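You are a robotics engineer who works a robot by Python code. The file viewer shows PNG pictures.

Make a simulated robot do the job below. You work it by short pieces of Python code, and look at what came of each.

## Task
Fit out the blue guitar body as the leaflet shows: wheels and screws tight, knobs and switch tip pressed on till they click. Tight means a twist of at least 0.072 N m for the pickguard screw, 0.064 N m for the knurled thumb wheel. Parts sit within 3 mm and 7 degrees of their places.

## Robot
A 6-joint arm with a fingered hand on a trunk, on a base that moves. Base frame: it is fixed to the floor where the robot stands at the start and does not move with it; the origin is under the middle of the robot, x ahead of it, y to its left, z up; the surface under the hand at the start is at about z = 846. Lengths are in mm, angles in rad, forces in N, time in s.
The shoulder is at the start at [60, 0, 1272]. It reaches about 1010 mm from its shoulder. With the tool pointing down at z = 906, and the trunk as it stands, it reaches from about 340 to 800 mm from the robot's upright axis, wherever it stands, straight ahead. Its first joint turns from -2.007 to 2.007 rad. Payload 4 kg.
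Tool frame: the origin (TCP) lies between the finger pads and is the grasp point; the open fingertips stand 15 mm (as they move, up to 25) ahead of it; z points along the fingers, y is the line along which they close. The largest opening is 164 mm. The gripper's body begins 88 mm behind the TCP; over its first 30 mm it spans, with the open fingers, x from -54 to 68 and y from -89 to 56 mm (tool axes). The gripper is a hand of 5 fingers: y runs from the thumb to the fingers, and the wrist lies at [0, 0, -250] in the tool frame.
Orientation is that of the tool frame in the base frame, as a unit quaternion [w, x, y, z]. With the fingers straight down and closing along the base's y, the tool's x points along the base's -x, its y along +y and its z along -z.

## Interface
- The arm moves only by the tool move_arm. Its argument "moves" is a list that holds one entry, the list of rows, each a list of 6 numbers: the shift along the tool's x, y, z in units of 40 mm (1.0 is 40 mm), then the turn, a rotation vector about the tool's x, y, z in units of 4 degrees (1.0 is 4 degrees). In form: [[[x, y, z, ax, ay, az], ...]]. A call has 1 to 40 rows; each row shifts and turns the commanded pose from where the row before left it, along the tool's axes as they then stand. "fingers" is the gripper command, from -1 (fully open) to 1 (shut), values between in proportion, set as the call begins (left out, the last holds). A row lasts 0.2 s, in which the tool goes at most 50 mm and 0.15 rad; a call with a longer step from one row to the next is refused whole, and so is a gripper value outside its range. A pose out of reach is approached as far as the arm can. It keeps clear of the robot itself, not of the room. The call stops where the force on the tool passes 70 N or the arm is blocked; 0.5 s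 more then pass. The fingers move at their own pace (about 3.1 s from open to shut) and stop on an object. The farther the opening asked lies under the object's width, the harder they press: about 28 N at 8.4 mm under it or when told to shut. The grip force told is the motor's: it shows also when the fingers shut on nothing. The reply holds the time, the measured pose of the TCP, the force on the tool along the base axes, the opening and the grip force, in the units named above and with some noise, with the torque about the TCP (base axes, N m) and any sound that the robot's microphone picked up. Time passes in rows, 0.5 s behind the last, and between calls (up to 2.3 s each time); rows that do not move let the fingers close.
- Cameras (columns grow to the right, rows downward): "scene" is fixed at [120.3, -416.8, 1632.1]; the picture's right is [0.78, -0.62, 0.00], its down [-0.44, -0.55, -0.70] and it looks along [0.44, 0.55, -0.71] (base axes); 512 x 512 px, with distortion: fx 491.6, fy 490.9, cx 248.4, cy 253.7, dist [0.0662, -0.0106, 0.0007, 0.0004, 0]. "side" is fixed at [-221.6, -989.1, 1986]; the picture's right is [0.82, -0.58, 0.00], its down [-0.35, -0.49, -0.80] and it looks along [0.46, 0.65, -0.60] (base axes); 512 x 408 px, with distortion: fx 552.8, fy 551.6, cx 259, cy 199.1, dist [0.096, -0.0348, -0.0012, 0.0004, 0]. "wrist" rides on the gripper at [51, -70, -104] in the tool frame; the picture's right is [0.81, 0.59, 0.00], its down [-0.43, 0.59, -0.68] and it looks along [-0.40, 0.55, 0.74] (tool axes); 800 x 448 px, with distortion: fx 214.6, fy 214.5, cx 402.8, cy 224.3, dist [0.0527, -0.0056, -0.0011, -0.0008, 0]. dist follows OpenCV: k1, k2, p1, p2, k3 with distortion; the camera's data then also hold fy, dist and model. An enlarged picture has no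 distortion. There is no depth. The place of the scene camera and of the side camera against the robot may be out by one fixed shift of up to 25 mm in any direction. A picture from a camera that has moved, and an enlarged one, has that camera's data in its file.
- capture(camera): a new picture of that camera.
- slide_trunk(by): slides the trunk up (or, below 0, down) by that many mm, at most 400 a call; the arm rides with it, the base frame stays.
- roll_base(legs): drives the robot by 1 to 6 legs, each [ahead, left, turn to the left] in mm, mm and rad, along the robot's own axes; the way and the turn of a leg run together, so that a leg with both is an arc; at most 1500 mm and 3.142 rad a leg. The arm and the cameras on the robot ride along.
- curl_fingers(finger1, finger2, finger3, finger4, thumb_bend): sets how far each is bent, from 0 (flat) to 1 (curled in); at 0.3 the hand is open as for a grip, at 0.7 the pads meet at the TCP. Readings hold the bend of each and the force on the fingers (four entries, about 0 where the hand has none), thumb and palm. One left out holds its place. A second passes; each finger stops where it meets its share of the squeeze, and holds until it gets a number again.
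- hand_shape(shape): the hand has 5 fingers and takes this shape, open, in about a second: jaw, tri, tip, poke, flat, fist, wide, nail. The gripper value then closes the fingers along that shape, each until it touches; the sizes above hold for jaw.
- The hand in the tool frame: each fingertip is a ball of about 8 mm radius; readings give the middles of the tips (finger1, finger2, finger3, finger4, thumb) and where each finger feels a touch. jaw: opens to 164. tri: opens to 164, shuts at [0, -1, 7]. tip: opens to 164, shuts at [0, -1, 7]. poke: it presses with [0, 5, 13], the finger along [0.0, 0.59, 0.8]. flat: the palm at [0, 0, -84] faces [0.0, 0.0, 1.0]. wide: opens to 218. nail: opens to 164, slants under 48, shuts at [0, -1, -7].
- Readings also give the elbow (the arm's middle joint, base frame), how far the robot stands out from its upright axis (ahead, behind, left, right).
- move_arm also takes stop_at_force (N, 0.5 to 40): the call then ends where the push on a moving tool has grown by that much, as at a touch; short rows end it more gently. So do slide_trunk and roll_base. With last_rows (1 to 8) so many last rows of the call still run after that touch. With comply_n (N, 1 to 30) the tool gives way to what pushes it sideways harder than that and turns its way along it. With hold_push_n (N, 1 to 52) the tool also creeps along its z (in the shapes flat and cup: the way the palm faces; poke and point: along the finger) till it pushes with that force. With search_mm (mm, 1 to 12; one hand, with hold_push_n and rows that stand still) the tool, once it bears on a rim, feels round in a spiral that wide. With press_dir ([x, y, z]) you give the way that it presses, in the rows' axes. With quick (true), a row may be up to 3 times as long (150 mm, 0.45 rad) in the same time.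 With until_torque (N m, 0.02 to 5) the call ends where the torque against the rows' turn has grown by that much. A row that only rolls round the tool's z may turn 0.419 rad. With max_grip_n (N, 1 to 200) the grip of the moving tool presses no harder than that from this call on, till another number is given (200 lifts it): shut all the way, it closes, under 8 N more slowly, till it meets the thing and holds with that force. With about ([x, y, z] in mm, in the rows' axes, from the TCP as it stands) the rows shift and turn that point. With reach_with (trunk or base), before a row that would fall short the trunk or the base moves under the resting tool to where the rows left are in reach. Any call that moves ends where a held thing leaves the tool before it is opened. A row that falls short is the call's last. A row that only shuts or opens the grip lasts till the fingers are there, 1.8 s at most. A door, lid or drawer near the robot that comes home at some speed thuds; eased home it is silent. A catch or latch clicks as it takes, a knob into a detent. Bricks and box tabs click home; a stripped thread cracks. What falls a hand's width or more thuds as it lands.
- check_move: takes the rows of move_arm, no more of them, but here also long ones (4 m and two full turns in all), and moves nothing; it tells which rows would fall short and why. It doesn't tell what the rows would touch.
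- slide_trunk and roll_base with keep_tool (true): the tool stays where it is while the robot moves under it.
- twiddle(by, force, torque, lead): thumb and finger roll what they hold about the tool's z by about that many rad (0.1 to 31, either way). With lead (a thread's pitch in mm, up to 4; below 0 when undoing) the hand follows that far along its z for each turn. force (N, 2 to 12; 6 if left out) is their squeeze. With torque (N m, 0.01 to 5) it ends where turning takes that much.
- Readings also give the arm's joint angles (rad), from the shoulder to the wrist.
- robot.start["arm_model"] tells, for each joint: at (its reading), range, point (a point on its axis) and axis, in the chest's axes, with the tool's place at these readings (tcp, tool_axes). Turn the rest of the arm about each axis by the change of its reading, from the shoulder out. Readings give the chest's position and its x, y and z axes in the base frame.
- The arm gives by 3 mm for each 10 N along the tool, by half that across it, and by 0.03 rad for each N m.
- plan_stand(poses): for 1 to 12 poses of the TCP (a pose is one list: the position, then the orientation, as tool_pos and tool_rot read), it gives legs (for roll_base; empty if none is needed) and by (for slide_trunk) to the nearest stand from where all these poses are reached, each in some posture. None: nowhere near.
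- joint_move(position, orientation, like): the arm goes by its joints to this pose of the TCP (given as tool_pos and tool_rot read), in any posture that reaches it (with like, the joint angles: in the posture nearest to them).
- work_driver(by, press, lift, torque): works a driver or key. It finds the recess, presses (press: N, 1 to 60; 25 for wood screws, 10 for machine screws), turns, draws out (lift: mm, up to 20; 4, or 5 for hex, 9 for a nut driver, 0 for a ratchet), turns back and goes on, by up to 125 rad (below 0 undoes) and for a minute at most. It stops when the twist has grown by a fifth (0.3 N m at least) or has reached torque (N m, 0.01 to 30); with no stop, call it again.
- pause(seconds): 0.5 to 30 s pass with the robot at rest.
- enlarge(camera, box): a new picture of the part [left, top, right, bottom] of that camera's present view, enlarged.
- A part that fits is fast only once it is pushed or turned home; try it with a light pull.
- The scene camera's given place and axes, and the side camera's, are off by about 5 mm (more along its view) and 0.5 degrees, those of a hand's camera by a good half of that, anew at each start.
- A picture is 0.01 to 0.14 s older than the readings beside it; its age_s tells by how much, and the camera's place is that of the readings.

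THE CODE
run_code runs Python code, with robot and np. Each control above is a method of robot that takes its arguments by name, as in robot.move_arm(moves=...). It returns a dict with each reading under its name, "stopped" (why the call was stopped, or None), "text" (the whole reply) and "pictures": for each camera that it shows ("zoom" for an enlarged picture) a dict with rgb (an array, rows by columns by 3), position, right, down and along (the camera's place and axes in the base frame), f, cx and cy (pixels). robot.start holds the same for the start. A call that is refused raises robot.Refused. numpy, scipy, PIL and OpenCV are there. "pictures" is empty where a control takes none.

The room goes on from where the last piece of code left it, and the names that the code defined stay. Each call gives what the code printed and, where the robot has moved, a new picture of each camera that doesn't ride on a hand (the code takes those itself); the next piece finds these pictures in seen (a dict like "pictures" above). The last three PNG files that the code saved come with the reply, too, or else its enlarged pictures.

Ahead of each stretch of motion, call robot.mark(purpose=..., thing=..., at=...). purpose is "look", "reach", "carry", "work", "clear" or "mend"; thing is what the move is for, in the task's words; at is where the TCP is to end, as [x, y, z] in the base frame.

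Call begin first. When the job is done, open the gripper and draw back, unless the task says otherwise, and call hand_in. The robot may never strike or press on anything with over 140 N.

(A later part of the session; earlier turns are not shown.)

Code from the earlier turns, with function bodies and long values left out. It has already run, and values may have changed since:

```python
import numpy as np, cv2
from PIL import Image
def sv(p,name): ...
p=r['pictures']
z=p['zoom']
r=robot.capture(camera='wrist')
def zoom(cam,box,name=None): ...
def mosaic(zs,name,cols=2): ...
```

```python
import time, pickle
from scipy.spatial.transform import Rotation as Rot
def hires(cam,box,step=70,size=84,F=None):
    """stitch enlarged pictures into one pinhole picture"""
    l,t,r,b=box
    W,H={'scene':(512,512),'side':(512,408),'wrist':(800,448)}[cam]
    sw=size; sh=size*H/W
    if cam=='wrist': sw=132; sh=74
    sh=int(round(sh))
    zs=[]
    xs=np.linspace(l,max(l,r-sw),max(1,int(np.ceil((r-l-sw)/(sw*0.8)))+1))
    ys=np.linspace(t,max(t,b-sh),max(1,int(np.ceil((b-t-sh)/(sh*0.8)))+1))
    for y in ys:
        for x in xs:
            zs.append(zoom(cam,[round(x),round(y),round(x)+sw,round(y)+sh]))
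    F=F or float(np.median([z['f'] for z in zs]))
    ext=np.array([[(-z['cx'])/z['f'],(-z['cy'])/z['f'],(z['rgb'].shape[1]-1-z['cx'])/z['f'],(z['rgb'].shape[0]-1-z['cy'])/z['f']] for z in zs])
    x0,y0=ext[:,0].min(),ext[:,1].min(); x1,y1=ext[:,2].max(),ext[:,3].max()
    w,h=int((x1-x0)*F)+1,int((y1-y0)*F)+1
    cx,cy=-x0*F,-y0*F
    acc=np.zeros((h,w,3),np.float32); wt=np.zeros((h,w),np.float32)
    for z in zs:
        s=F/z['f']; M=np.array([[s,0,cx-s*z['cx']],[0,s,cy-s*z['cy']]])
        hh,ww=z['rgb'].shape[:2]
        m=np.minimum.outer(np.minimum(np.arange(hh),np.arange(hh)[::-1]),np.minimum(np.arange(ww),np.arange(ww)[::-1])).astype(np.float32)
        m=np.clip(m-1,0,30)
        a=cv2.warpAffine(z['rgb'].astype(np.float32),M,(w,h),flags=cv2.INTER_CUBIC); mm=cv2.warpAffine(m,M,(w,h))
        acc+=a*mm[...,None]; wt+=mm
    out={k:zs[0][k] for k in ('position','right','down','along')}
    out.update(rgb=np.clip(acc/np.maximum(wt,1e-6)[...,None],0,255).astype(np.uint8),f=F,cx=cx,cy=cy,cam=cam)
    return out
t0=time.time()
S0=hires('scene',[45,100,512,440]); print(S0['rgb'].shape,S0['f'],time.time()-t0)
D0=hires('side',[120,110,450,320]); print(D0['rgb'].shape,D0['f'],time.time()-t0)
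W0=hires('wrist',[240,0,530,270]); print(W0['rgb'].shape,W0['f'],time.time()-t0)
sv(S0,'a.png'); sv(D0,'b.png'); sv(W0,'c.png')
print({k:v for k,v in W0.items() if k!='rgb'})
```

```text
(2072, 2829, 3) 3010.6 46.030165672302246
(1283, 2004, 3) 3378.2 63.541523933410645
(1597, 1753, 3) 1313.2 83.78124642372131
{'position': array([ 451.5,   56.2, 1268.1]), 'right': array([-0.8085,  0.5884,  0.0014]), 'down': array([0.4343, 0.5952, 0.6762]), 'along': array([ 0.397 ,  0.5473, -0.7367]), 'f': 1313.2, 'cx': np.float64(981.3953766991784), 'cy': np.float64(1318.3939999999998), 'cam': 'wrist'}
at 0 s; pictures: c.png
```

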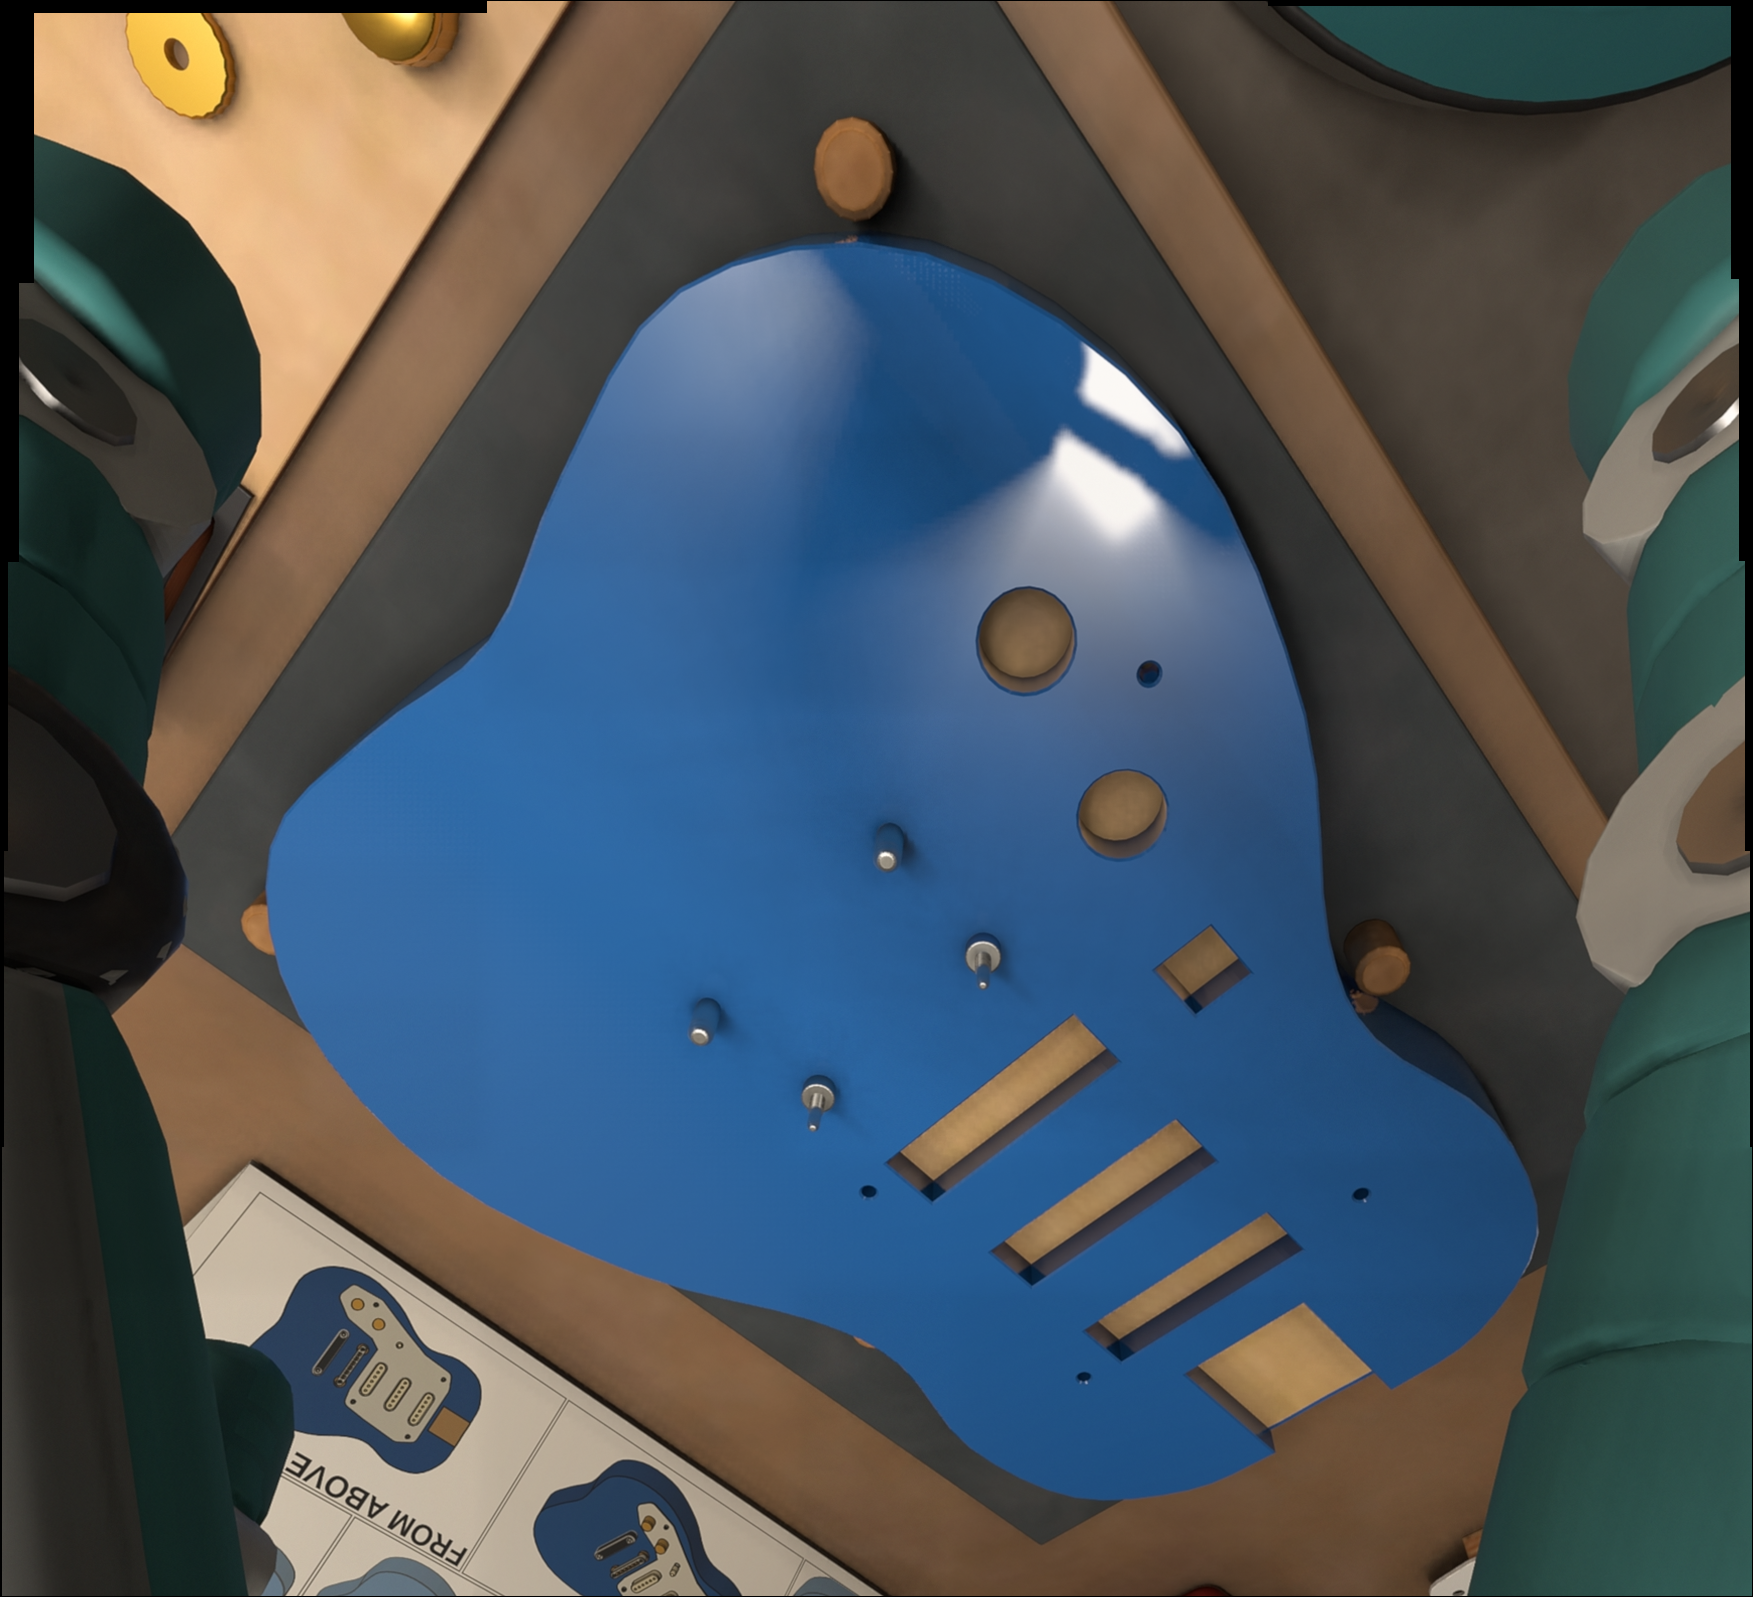

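View /workdir/runs/start0/a.png

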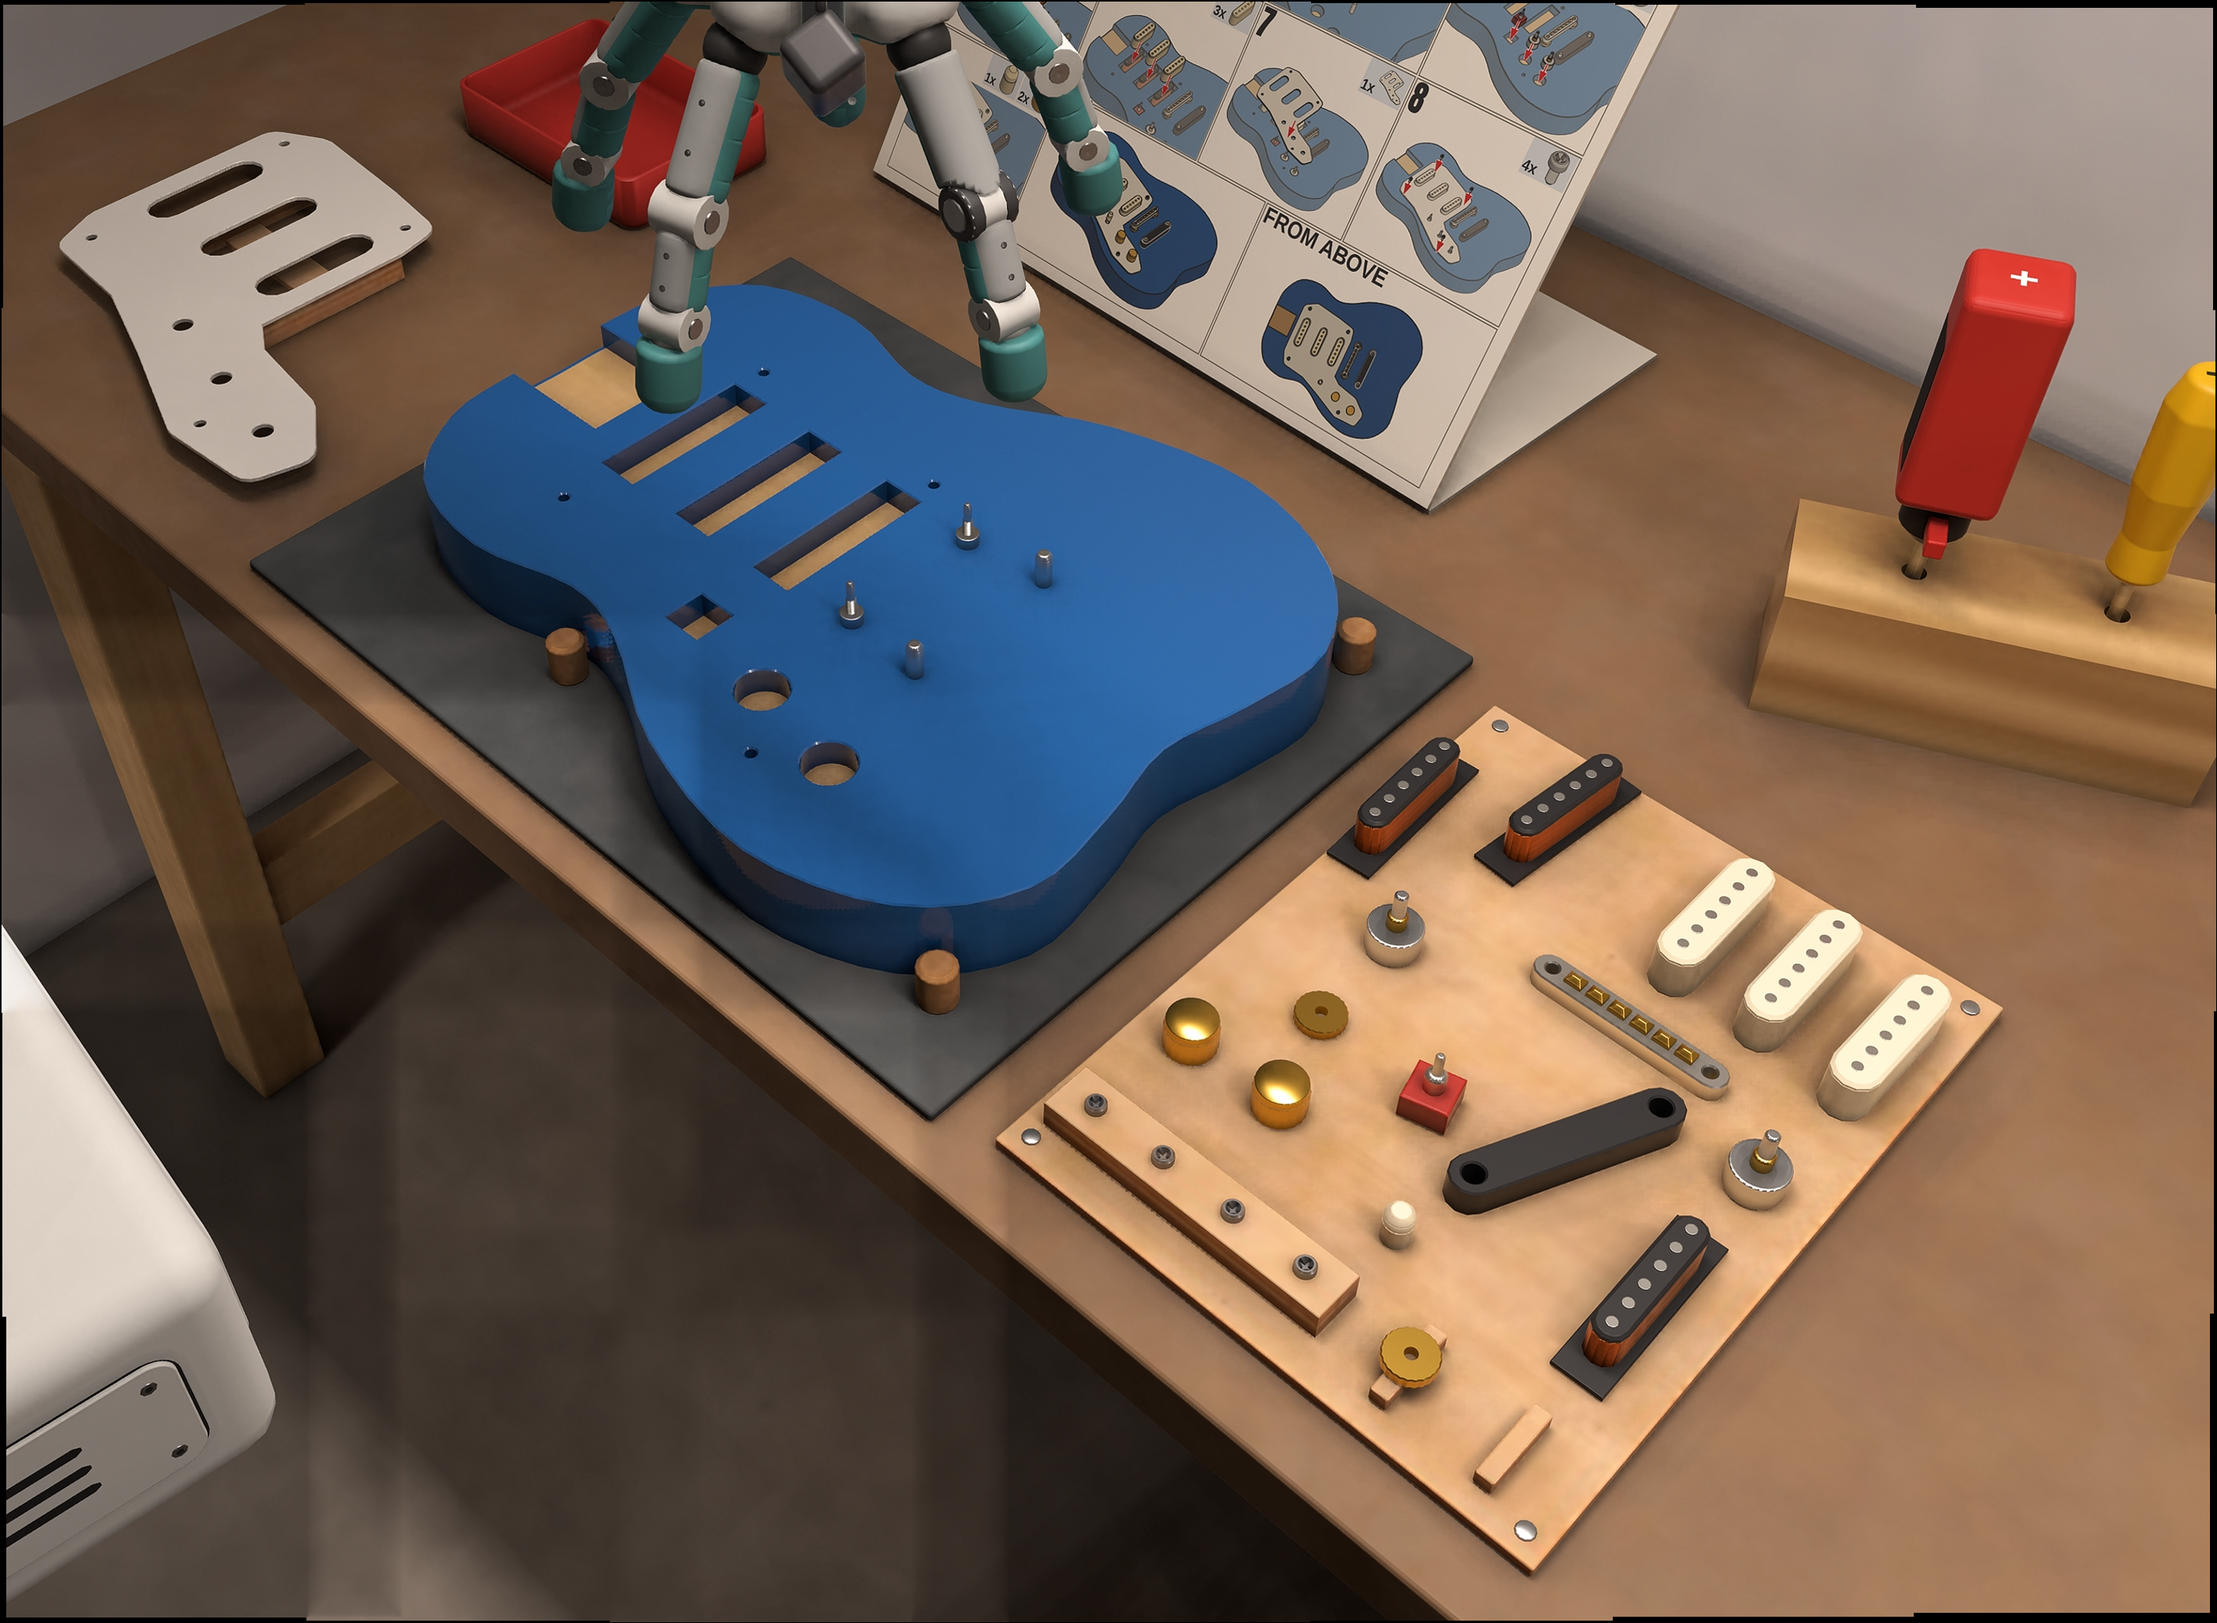

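View /workdir/runs/start0/b.png

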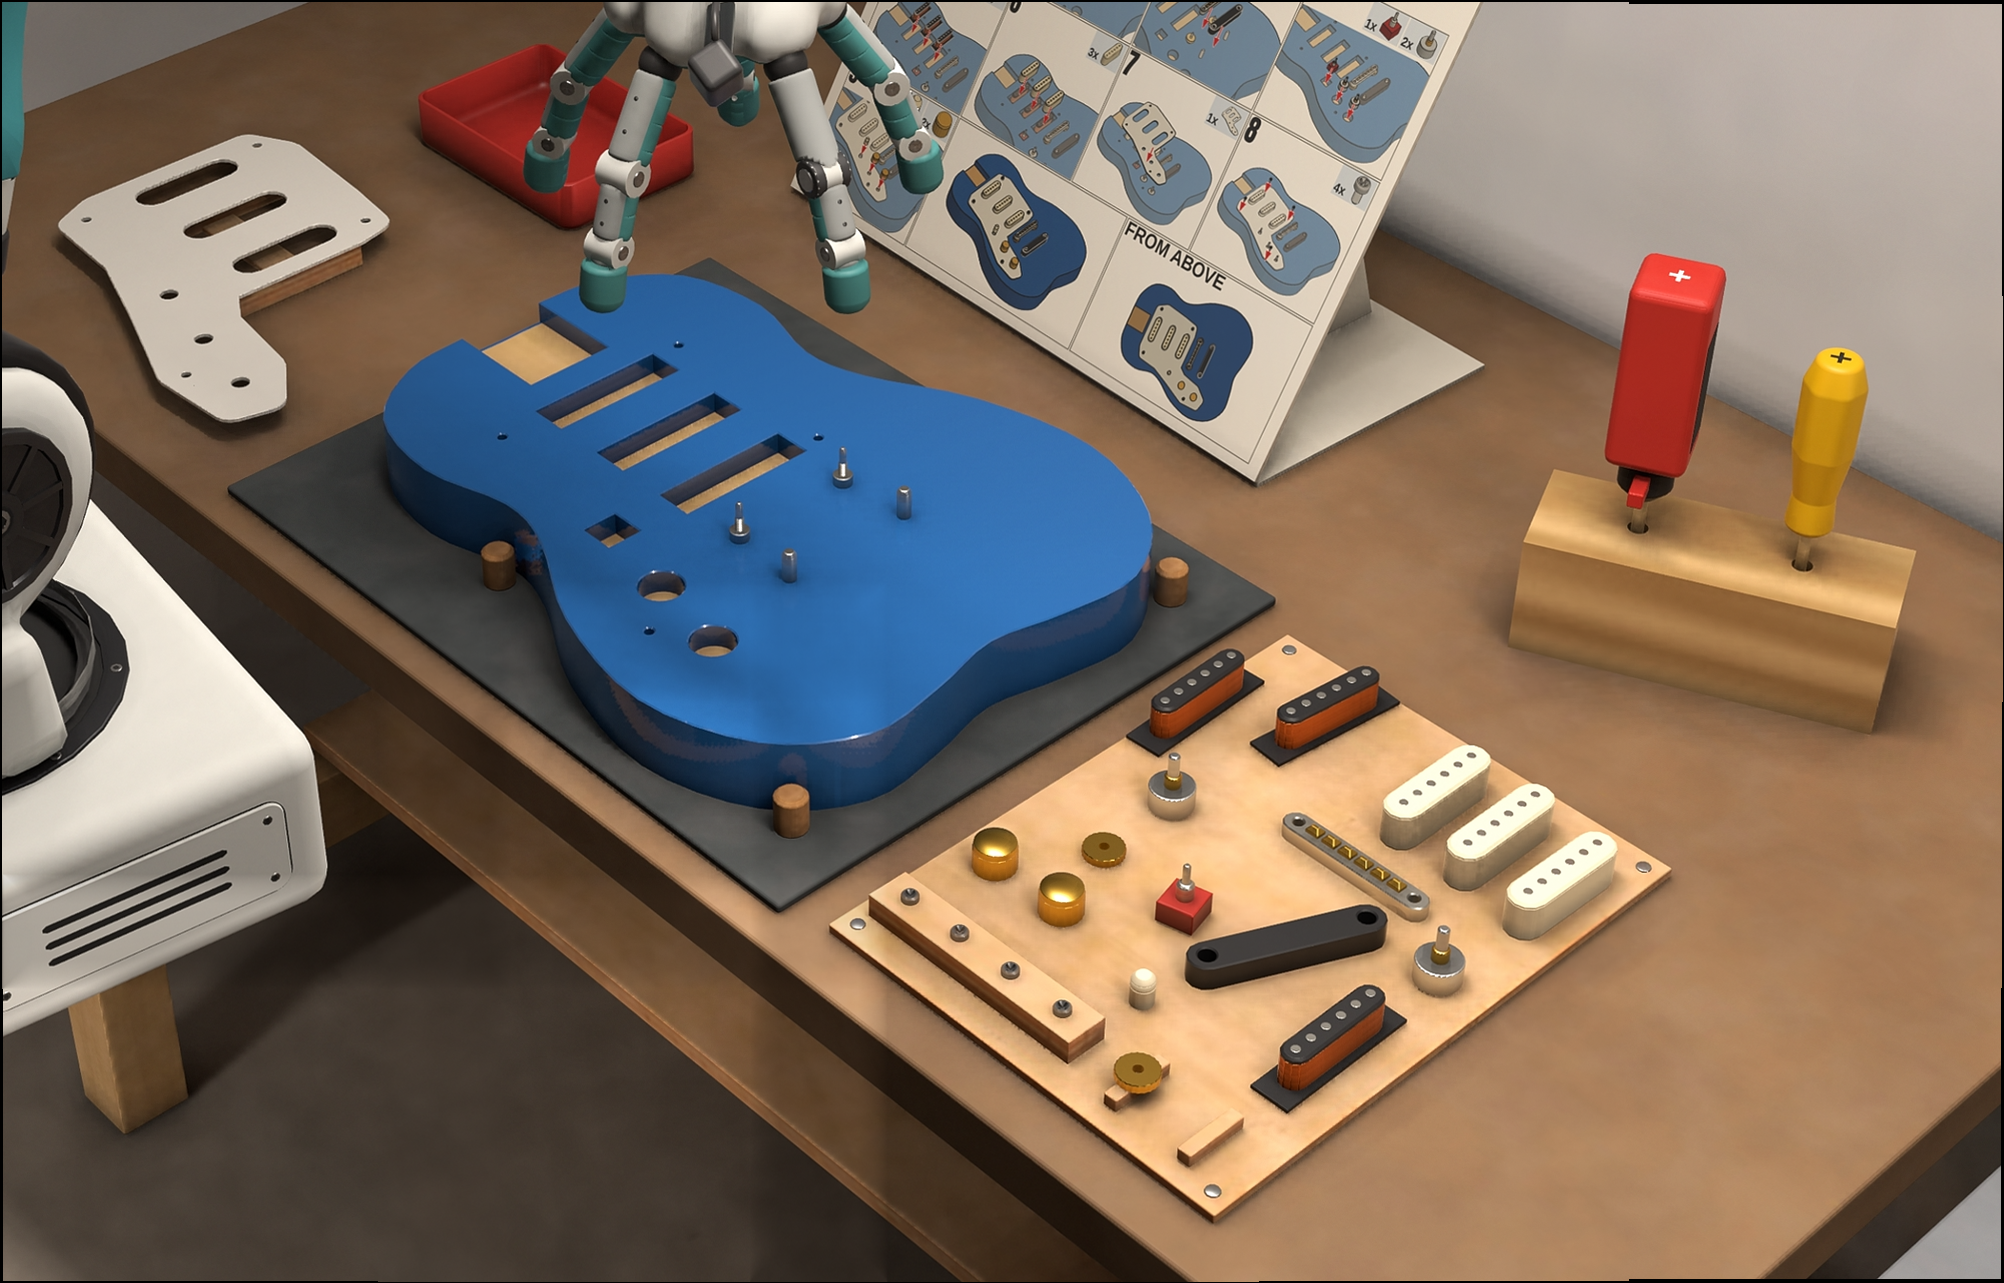

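```python
from scipy.optimize import least_squares
np.set_printoptions(precision=2,suppress=True,linewidth=160)
def camR(c):
    R=np.array([c['right'],c['down'],c['along']],float).T
    u,s,vt=np.linalg.svd(R); return u@vt
def proj(c,P):
    q=(np.asarray(P,float)-c['position'])@camR(c)
    return np.stack([c['f']*q[...,0]/q[...,2]+c['cx'],c['f']*q[...,1]/q[...,2]+c['cy']],-1)
def ray(c,uv):
    uv=np.asarray(uv,float); d=np.stack([(uv[...,0]-c['cx'])/c['f'],(uv[...,1]-c['cy'])/c['f'],np.ones(uv.shape[:-1])],-1)@camR(c).T
    return d/np.linalg.norm(d,axis=-1,keepdims=True)
def onz(c,uv,z):
    d=ray(c,uv); return c['position']+d*((z-c['position'][2])/d[...,2])[...,None]
def tri(obs):
    A=np.zeros((3,3));b=np.zeros(3)
    for c,uv in obs:
        d=ray(c,uv);M=np.eye(3)-np.outer(d,d);A+=M;b+=M@c['position']
    return np.linalg.solve(A,b)
def adj(c,p):
    R=Rot.from_rotvec(p[3:6]).as_matrix()@camR(c); o=dict(c); o.update(position=c['position']+p[:3],right=R[:,0],down=R[:,1],along=R[:,2]); return o
k=2829/2256
pts={ # scene(displayed), side, wrist
'Hpot':[(764,766),(649,631),(1149,673)],'Hbr':[(950,493),(818,437),(868,1191)],'Hnn':[(574,506),(502,436),(1361,1194)],'Hnf':[(777,379),(679,345),(1084,1377)],
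'P2':[(843,777),(713,641),(1026,640)],'P1':[(776,702),(661,586),(1122,814)],
'sw_nt':[(710,651),(609,548),(1211,925)],'sw_nn':[(678,628),(584,529),(1252,971)],'sw_fn':[(715,604),(614,513),(1196,1014)],'sw_ft':[(747,627),(639,531),(1153,969)],
'b_nt':[(801,600),(686,513),(1075,1014)],'b_nn':[(767,577),(660,495),(1120,1061)],'b_fn':[(903,488),(780,433),(932,1202)],'b_ft':[(937,511),(806,451),(885,1162)],
'm_nt':[(720,545),(622,470),(1176,1120)],'m_nn':[(688,523),(597,453),(1217,1160)],'m_fn':[(824,438),(716,393),(1032,1286)],'m_ft':[(856,460),(741,410),(989,1251)],
'n_nt':[(643,492),(560,428),(1267,1213)],'n_nn':[(612,471),(536,411),(1303,1248)],'n_fn':[(749,391),(654,354),(1121,1361)],'n_ft':[(780,411),(678,370),(1083,1331)],
'studN':[(931,657),(790,552),(886,860)],'studF':[(1063,564),(904,489),(700,1036)],'postN':[(865,594),(739,504),(983,985)],'postF':[(985,514),(842,449),(813,1127)],
'wheelA':[(1344,1029),(1104,846),(177,53)],'dowel':[(954,984),(791,796),(853,168)],'matc':[(804,262),(710,258),(1043,1544)],
'leafc':[(1453,519),(1256,483),(251,1163)],
'rv1':[(1526,739),(1289,650),None],'rv2':[(2005,1025),(1643,867),None],'rv3':[(1552,1557),(1213,1191),None],'rv4':[(1049,1157),(857,924),None],
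'drv':[(2059,283),(1680,276),None],'pgA':[(93,241),(86,219),None],'pgB':[(289,146),(257,145),None],'pgC':[(412,232),(365,220),None],'pgD':[(203,431),(186,374),None],
'wheelB':[(1436,1377),(1138,1069),None],'scr1':[(1115,1123),(910,895),None],'scr4':[(1328,1287),(1062,1007),None],'rack':[(1947,581),(1638,527),None]}
obs={n:[None if v[0] is None else (np.array(v[0])+.5)*k-.5,v[1],v[2]] for n,v in pts.items()}
cams=[S0,D0,W0]
def res(p,ret=False):
    cs=[adj(S0,np.r_[p[0:3]+p[12:15],p[3:6]]),adj(D0,np.r_[p[6:9]+p[12:15],p[9:12]]),adj(W0,p[15:21])]
    out=[];X={}
    for n,o in obs.items():
        oo=[(c,uv) for c,uv in zip(cs,o) if uv is not None]; P=tri(oo); X[n]=P
        for c,uv in oo: out+=list((proj(c,P)-uv)/1.0)
    top=[n for n in obs if n[:2] in('b_','m_','n_','sw','Hp','Hb','Hn','P1','P2')]
    zt=np.array([X[n][2] for n in top]); out+=list((zt-zt.mean())/0.5)
    zr=np.array([X[n][2] for n in('rv1','rv2','rv3','rv4')]); out+=list((zr-zr.mean())/0.5)
    out+=list(p[0:3]/4)+list(p[3:6]/0.007)+list(p[6:9]/4)+list(p[9:12]/0.007)+list(p[12:15]/14)+list(p[15:18]/2)+list(p[18:21]/0.004)
    return (cs,X,np.array(out)) if ret else np.array(out)
s=least_squares(res,np.zeros(21),x_scale=[1]*3+[.001]*3+[1]*3+[.001]*3+[1]*6+[.001]*3)
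cs,X,o=res(s.x,True); print(s.x[[0,1,2,6,7,8,12,13,14,15,16,17]],np.degrees(s.x[[3,4,5,9,10,11,18,19,20]]),np.sqrt((o**2).mean()))
for n in X: print(n,X[n])
```

```text
[  1.63  -2.84  -1.38  -1.68   2.     0.1   -0.9  -10.24 -15.97   0.02   0.21   0.33] [-0.23  0.73 -0.22  0.03  0.32 -0.18 -0.31  0.02  0.21] 0.5601331973977093
Hpot [479.13 170.23 893.05]
Hbr [647.96 259.13 894.22]
Hnn [507.01 362.85 893.93]
Hnf [636.92 382.81 893.15]
P2 [501.16 144.4  892.84]
P1 [504.84 198.14 893.11]
sw_nt [500.99 242.9  892.47]
sw_nn [497.82 262.8  894.13]
sw_fn [519.38 266.18 893.44]
sw_ft [522.31 245.43 892.6 ]
b_nt [550.62 243.65 893.5 ]
b_nn [548.58 267.   892.47]
b_fn [633.97 277.02 892.67]
b_ft [635.78 253.41 893.25]
m_nt [544.74 298.33 892.47]
m_nn [541.97 320.58 892.45]
m_fn [627.26 330.69 892.71]
m_ft [629.55 307.62 892.85]
n_nt [538.21 352.25 892.57]
n_nn [534.95 373.34 893.67]
n_fn [620.3  383.61 893.19]
n_ft [623.67 362.38 892.15]
studN [562.9  163.88 910.27]
studF [644.3  173.9  910.29]
postN [561.69 208.83 915.29]
postF [635.05 217.43 915.49]
wheelA [593.62 -60.93 853.47]
dowel [480.25  44.84 869.12]
matc [741.32 509.76 849.21]
leafc [862.02 132.94 845.73]
rv1 [774.15   5.88 848.47]
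rv2 [ 801.16 -223.49  849.12]
rv3 [ 494.34 -259.98  847.62]
rv4 [465.79 -31.25 849.09]
drv [ 932.79  -81.31 1068.15]
pgA [438.7  759.25 862.92]
pgB [566.78 774.43 865.15]
pgC [578.53 652.55 864.53]
pgD [408.79 560.83 866.32]
wheelB [ 506.26 -192.9   860.75]
scr1 [487.91 -43.66 865.23]
scr4 [ 500.28 -145.02  864.9 ]
rack [934.04 -80.61 911.97]
at 0 s; pictures: none, as the robot has not moved
```

```python
for i in range(4):
    r=robot.capture(camera='wrist'); print({k:v for k,v in r.items() if k not in('pictures','text')}); print(r['text']); print({k:v for k,v in r['pictures']['wrist'].items() if k!='rgb'})
Sc,Dc,Wc=cs
def crop(c,P,half,scale=4,marks=(),lines=(),grid=True):
    """crop round 3D point or pixel; returns image"""
    uv=proj(c,P) if len(P)==3 else np.asarray(P,float)
    hx,hy=(half,half) if np.isscalar(half) else half
    x0,y0=int(round(uv[0]-hx)),int(round(uv[1]-hy))
    M=np.array([[scale,0,-(x0)*scale+(scale-1)/2],[0,scale,-(y0)*scale+(scale-1)/2]],float)
    im=cv2.warpAffine(c['rgb'],M,(int(2*hx*scale),int(2*hy*scale)),flags=cv2.INTER_CUBIC)
    T=lambda q:(np.asarray(q)@M[:,:2].T+M[:,2])
    for m in marks:
        q=T(proj(c,m) if len(m)==3 else m); cv2.drawMarker(im,(int(round(q[0])),int(round(q[1]))),(0,255,0),cv2.MARKER_CROSS,9,1)
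    for L in lines:
        q=T(proj(c,L)); cv2.polylines(im,[np.round(q*16).astype(np.int32)],False,(0,255,0),1,cv2.LINE_AA,4)
    if grid:
        st=[s for s in (5,10,20,50,100,200) if s*scale>=60][0]
        for x in range((x0//st+1)*st,int(x0+2*hx),st):
            q=int(round(T([x,0])[0])); cv2.line(im,(q,0),(q,8),(255,255,0),1); cv2.putText(im,str(x),(q-14,20),0,0.38,(255,255,0),1)
        for y in range((y0//st+1)*st,int(y0+2*hy),st):
            q=int(round(T([0,y])[1])); cv2.line(im,(0,q),(8,q),(255,255,0),1); cv2.putText(im,str(y),(10,q+4),0,0.38,(255,255,0),1)
    return im
mosaic([crop(Sc,X['postN']-[0,0,10],48,5),crop(Dc,X['postN']-[0,0,10],40,6),crop(Wc,X['postN']-[0,0,10],48,5),crop(Sc,X['rack']+[0,0,25],80,3),crop(Dc,X['rack']+[0,0,25],60,4),crop(Sc,X['wheelB'],80,3)],'a.png',3)
```

```text
{'stopped': None, 'taken': ''}
taken
{'position': array([ 451.5,   56.2, 1268.1]), 'right': array([-0.81,  0.59,  0.  ]), 'down': array([0.43, 0.6 , 0.68]), 'along': array([ 0.4 ,  0.55, -0.74]), 'f': 214.6, 'cx': 402.8, 'cy': 224.3, 'fy': 214.5, 'dist': array([ 0.05, -0.01, -0.  , -0.  ,  0.  ]), 'model': 'radial', 'age_s': 0.034}
{'stopped': None, 'taken': ''}
taken
{'position': array([ 451.5,   56.2, 1268.1]), 'right': array([-0.81,  0.59,  0.  ]), 'down': array([0.43, 0.6 , 0.68]), 'along': array([ 0.4 ,  0.55, -0.74]), 'f': 214.6, 'cx': 402.8, 'cy': 224.3, 'fy': 214.5, 'dist': array([ 0.05, -0.01, -0.  , -0.  ,  0.  ]), 'model': 'radial', 'age_s': 0.034}
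{'stopped': None, 'taken': ''}
taken
{'position': array([ 451.5,   56.2, 1268.1]), 'right': array([-0.81,  0.59,  0.  ]), 'down': array([0.43, 0.6 , 0.68]), 'along': array([ 0.4 ,  0.55, -0.74]), 'f': 214.6, 'cx': 402.8, 'cy': 224.3, 'fy': 214.5, 'dist': array([ 0.05, -0.01, -0.  , -0.  ,  0.  ]), 'model': 'radial', 'age_s': 0.034}
{'stopped': None, 'taken': ''}
taken
{'position': array([ 451.5,   56.2, 1268.1]), 'right': array([-0.81,  0.59,  0.  ]), 'down': array([0.43, 0.6 , 0.68]), 'along': array([ 0.4 ,  0.55, -0.74]), 'f': 214.6, 'cx': 402.8, 'cy': 224.3, 'fy': 214.5, 'dist': array([ 0.05, -0.01, -0.  , -0.  ,  0.  ]), 'model': 'radial', 'age_s': 0.034}
at 0 s; pictures: a.png
```

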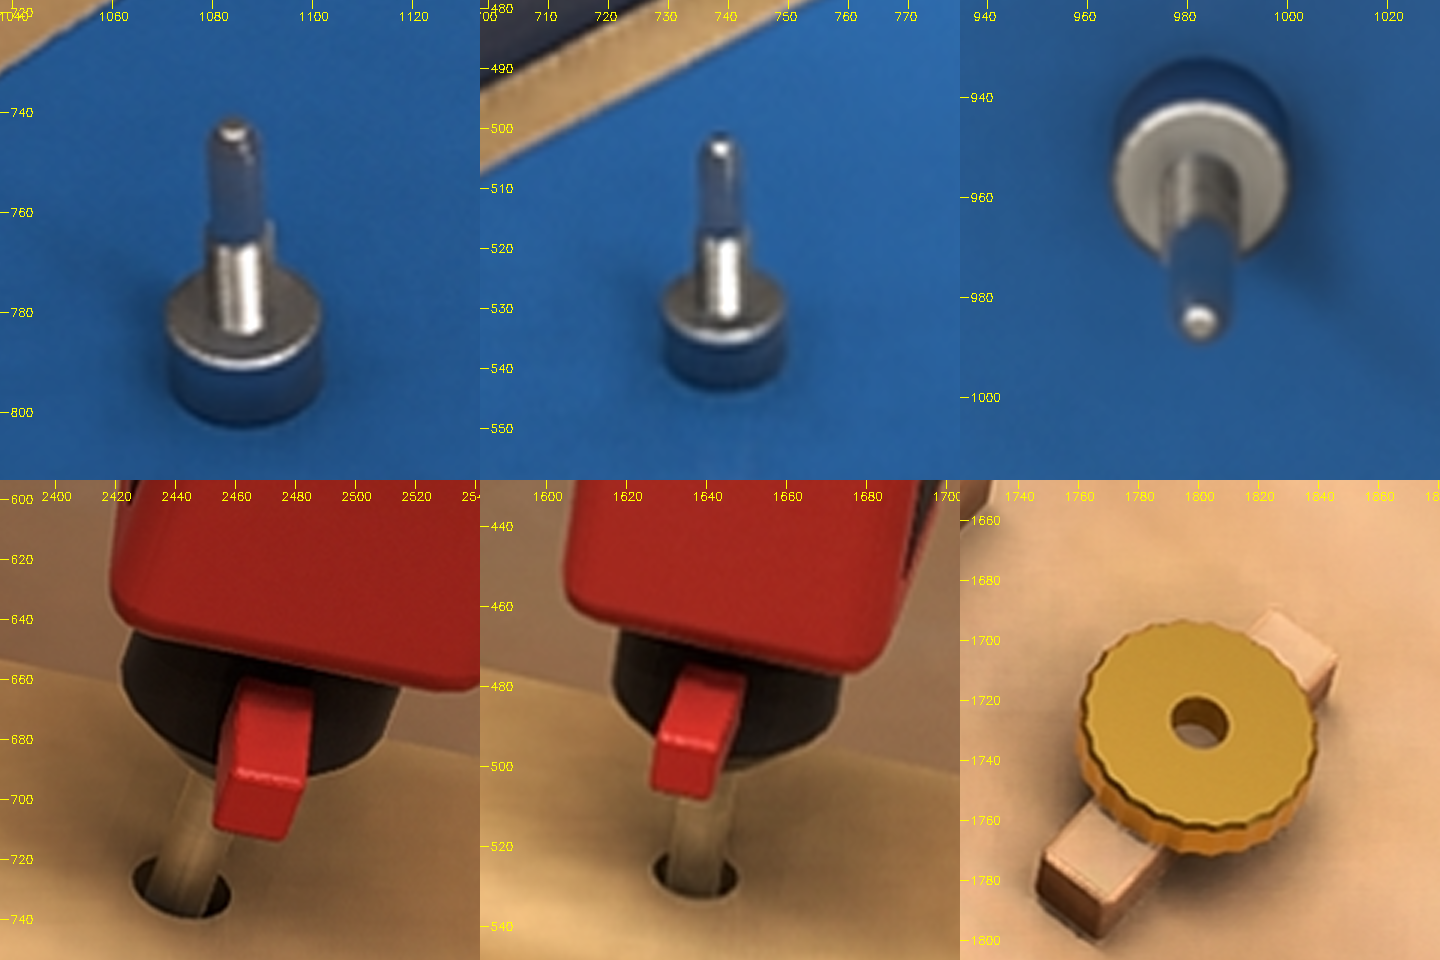

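```python
from scipy.ndimage import map_coordinates, gaussian_filter
def prep(c,sig=0.8):
    if '_f' not in c: c['_f']=[gaussian_filter(c['rgb'][...,i].astype(np.float32),sig) for i in range(3)]
    return c['_f']
def findedge(c,uv,nrm,rng=3.0,minc=4):
    """for points uv with normals nrm find strongest colour edge; returns offset, strength"""
    F=prep(c); s=np.arange(-rng-1,rng+1.01,0.25)
    Q=uv[:,None,:]+s[None,:,None]*nrm[:,None,:]
    V=np.stack([map_coordinates(f,[Q[...,1],Q[...,0]],order=1,mode='nearest') for f in F],-1)
    G=np.linalg.norm(V[:,4:]-V[:,:-4],axis=-1); ss=s[2:-2]
    Gw=G*np.exp(-0.5*(ss/(rng*1.0))**2)
    i=np.clip(Gw.argmax(1),1,len(ss)-2); a=np.arange(len(uv))
    g0,g1,g2=G[a,i-1],G[a,i],G[a,i+1]; den=g0-2*g1+g2
    d=np.clip(np.where(np.abs(den)>1e-6,0.5*(g0-g2)/np.where(np.abs(den)>1e-6,den,1),0),-1,1)
    return ss[i]+d*0.25,g1
def rz(a): return np.array([[np.cos(a),-np.sin(a),0],[np.sin(a),np.cos(a),0],[0,0,1]])
def circ(C,r,n=40,a0=0,a1=2*np.pi):
    t=np.linspace(a0,a1,n); return np.asarray(C,float)+np.stack([r*np.cos(t),r*np.sin(t),0*t],1)
def seg(A,B,n=12,m=0.08):
    t=np.linspace(m,1-m,n)[:,None]; return np.asarray(A,float)*(1-t)+np.asarray(B,float)*t
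def rect(C,a,b,n=12,m=0.08):
    C=np.asarray(C,float); c=[C+[sx*a/2,sy*b/2,0] for sx,sy in((-1,-1),(1,-1),(1,1),(-1,1))]
    return [seg(c[i],c[(i+1)%4],n,m) for i in range(4)]
def normals(uv):
    t=np.gradient(uv,axis=0); t/=np.linalg.norm(t,axis=1,keepdims=True)+1e-9; return np.stack([t[:,1],-t[:,0]],1)
def edgefit(model,x0,xs=None,rngs=(5,3,2),prior=None,minc=5,fs=0.5,verbose=True):
    """model(x)-> list of (cam, curve Nx3)"""
    x=np.array(x0,float)
    for rng in rngs:
        T=[]
        for c,L in model(x):
            uv=proj(c,L); n=normals(uv); d,g=findedge(c,uv,n,rng)
            h,w=c['rgb'].shape[:2]; ok=(g>minc)&(uv[:,0]>3)&(uv[:,1]>3)&(uv[:,0]<w-4)&(uv[:,1]<h-4)
            T.append((uv+d[:,None]*n,n,ok))
        def f(x):
            o=[(((proj(c,L)-q)*n).sum(1))[ok] for (c,L),(q,n,ok) in zip(model(x),T)]
            o=np.concatenate(o); o=np.sign(o)*fs*np.sqrt(np.log1p((o/fs)**2))
            return np.r_[o,prior(x)] if prior else o
        s=least_squares(f,x,x_scale=xs if xs is not None else 1.0); x=s.x
    o=np.concatenate([(((proj(c,L)-q)*n).sum(1))[ok] for (c,L),(q,n,ok) in zip(model(x),T)])
    if verbose: print('edgefit n',len(o),'med|r| %.2f inl %.2f'%(np.median(abs(o)),(abs(o)<1).mean()))
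    return x
for c in (S0,D0,W0): prep(c)
yaw0=np.arctan2(*(X['b_fn']+X['m_fn']+X['n_fn']+X['b_ft']+X['m_ft']+X['n_ft']-X['b_nn']-X['m_nn']-X['n_nn']-X['b_nt']-X['m_nt']-X['n_nt'])[[1,0]])
O0=np.mean([X['b_'+q] for q in('nt','nn','fn','ft')],0)
toG=lambda P:(np.asarray(P)-O0)@rz(yaw0)
g={n:toG(X[n]) for n in X}
mid=lambda p:np.mean([g[p+q] for q in('nt','nn','fn','ft')],0)
names=['m','n','sw','P1','P2','Hpot','Hbr','Hnn','Hnf']
x0=np.r_[s.x,O0,yaw0,86,22,21.5,20.5,13,2.5,np.concatenate([mid('m_')[:2],mid('n_')[:2],mid('sw_')[:2]]+[g[n][:2] for n in names[3:]])]
def gcurves(x):
    a,b,sa,sb,rp,rh=x[25:31]; C={n:np.r_[x[31+2*i:33+2*i],0] for i,n in enumerate(names)}
    L=rect([0,0,0],a,b)+rect(C['m'],a,b)+rect(C['n'],a,b)+rect(C['sw'],sa,sb,8,0.15)+[circ(C[n],rp) for n in('P1','P2')]+[circ(C[n],rh,16) for n in names[5:]]
    return [l@rz(x[24]).T+x[21:24] for l in L]
def camsof(p): return [adj(S0,np.r_[p[0:3]+p[12:15],p[3:6]]),adj(D0,np.r_[p[6:9]+p[12:15],p[9:12]]),adj(W0,p[15:21])]
def model(x):
    L=gcurves(x); return [(c,l) for c in camsof(x) for l in L]
xs=np.r_[[1]*3+[.001]*3+[1]*3+[.001]*3+[1]*6+[.001]*3,1,1,1,.001,np.ones(24)]
xg=edgefit(model,x0,xs,prior=lambda x:res(x[:21])*0.5)
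print(xg[21:24],np.degrees(xg[24]),xg[25:31]); print({n:xg[31+2*i:33+2*i] for i,n in enumerate(names)})
(Sc,Dc,Wc),X,o=res(xg[:21],True)
O0=xg[21:24];yaw0=xg[24]
for n in('studN','studF','postN','postF'): print(n,toG(X[n]))
L=gcurves(xg)
mosaic([crop(Sc,O0+[-20,0,0],(300,290),1.3,lines=L),crop(Wc,O0+[-20,-20,0],(390,377),1,lines=L)],'a.png')
```

```text
edgefit n 960 med|r| 0.17 inl 0.97
[593.43 260.6  893.77] 6.954258827569737 [85.36 23.28 21.29 21.22 12.67  2.63]
{'m': array([ 0.07, 54.04]), 'n': array([  0.13, 108.12]), 'sw': array([-82.04,   4.03]), 'P1': array([-94.06, -51.12]), 'P2': array([-104.2 , -104.12]), 'Hpot': array([-123.13,  -76.01]), 'Hbr': array([56.12, -6.99]), 'Hnn': array([-71.9, 112.2]), 'Hnf': array([ 59.28, 116.2 ])}
studN [-40.78 -92.29  17.65]
studF [ 41.23 -92.05  17.77]
postN [-36.53 -47.57  22.58]
postF [ 37.39 -47.72  22.8 ]
at 0 s; pictures: a.png
```

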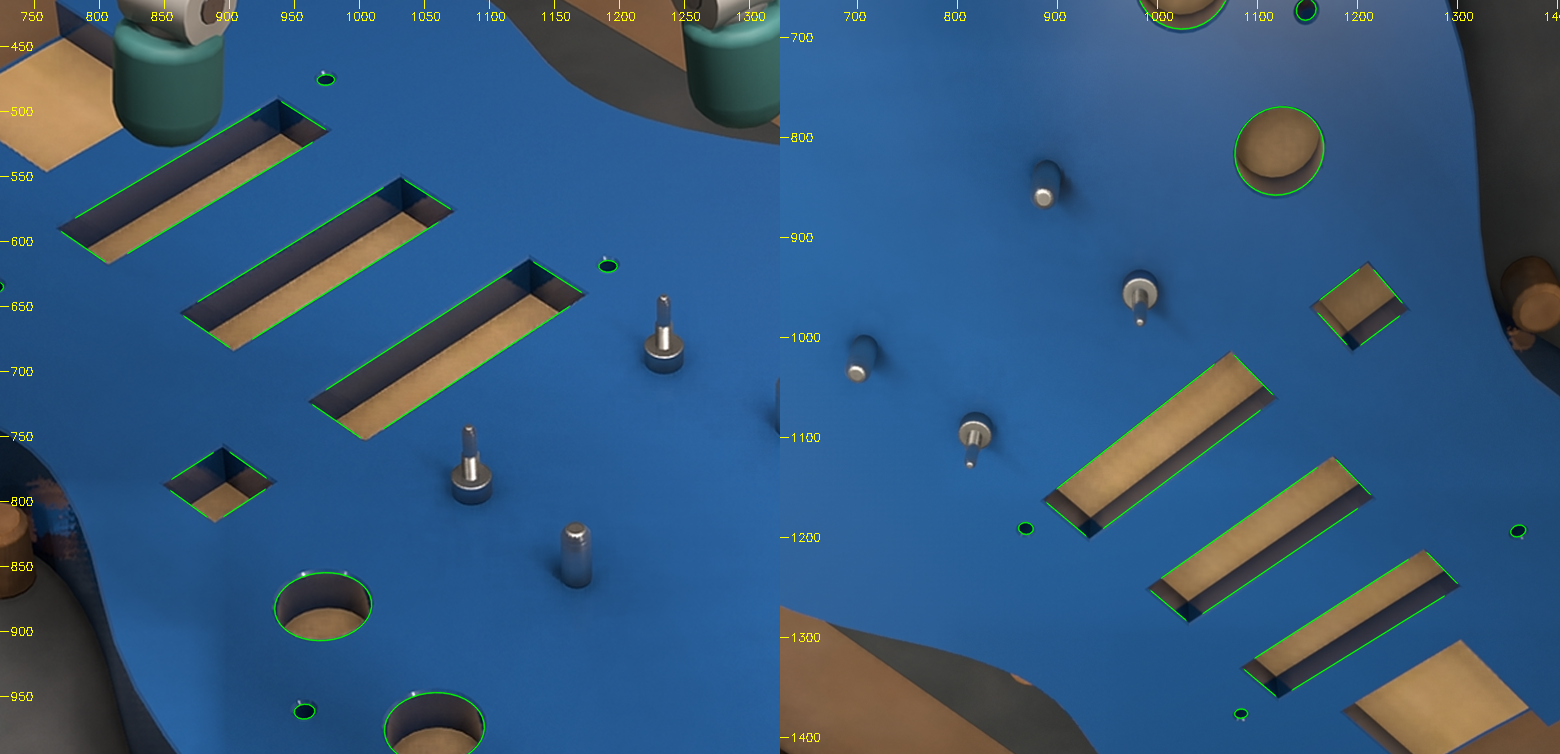

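```python
G=lambda u,v,w=0:np.array([u,v,w],float)@rz(yaw0).T+O0
GW=lambda L:np.asarray(L,float)@rz(yaw0).T+O0
# pocket depth
def model(x):
    L=[]
    for v in(0,54,108):
        r_=rect([0,v,-x[0]],85.3,23.2,10,0.25); L+=[r_[2]]
    out=[(c,GW(l)) for c in (Sc,Dc,Wc) for l in L]
    out+=[(Sc,GW(seg([-82-3,14.6,-x[1]],[-82+9,14.6,-x[1]],6))),(Wc,GW(seg([-82-7,14.6,-x[1]],[-82+7,14.6,-x[1]],6)))]
    out+=[(c,GW(circ([u,v,-x[2]],12.6,10,0.5,1.6))) for c in (Sc,Dc,Wc) for u,v in((-94,-51),(-104,-104))]
    return out
print('depths',edgefit(model,[14,14,14],rngs=(8,4,2)))
def model(x):
    out=[]
    for c in(Sc,Dc,Wc):
        for u in(-1,1):
            out+=[(c,GW(circ([x[0]+u*x[1],x[2],0],x[3],10,3.4,4.9))),(c,GW(circ([x[0]+u*x[1],x[2],x[4]],x[3],8,-0.6,0.2))),(c,GW(circ([x[0]+u*x[1],x[2],x[4]],x[3],8,1.7,2.5)))]
    return out
xp=edgefit(model,[0,37,-47.6,5.5,5],rngs=(3,2)); print('post',xp)
# top views of the tray
def topview(c,C,half,z,ppm=4,yaw=0,lines=()):
    hx,hy=(half,half) if np.isscalar(half) else half
    u,v=np.meshgrid(np.arange(-hx,hx,1/ppm),np.arange(hy,-hy,-1/ppm))
    P=np.stack([u,v,0*u],-1)@rz(yaw).T+np.r_[C[:2],z]; q=proj(c,P).astype(np.float32)
    im=cv2.remap(c['rgb'],q[...,0],q[...,1],cv2.INTER_CUBIC)
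    for L in lines:
        l=(np.asarray(L)-np.r_[C[:2],z])@rz(yaw); p=np.stack([(l[:,0]+hx)*ppm,(hy-l[:,1])*ppm],1)
        cv2.polylines(im,[np.round(p*16).astype(np.int32)],False,(0,255,0),1,cv2.LINE_AA,4)
    return im
for n in('rv1','rv2','rv3','rv4','wheelA','wheelB','scr1','scr4','matc','leafc','dowel','drv','rack','pgA','pgB','pgC','pgD'): print(n,X[n])
sv(crop(Sc,(1900,1400),(660,520),1.25),'a.png')
```

```text
edgefit n 162 med|r| 0.18 inl 1.00
depths [12.84 12.87 13.16]
edgefit n 156 med|r| 0.29 inl 0.99
post [  0.11  37.06 -47.83   5.1    7.02]
rv1 [777.02   7.83 848.72]
rv2 [ 804.1  -221.47  849.6 ]
rv3 [ 496.94 -258.16  847.49]
rv4 [468.16 -29.92 849.09]
wheelA [595.07 -60.19 854.93]
wheelB [ 508.7  -191.21  860.75]
scr1 [490.17 -42.32 865.34]
scr4 [ 502.64 -143.44  864.95]
matc [745.41 513.93 847.22]
leafc [863.52 133.65 847.53]
dowel [481.79  45.21 870.23]
drv [ 934.93  -79.06 1068.99]
rack [936.9  -78.46 912.72]
pgA [441.8  761.87 860.64]
pgB [570.02 777.3  863.23]
pgC [582.08 656.01 862.32]
pgD [411.69 562.94 864.41]
at 0 s; pictures: a.png
```

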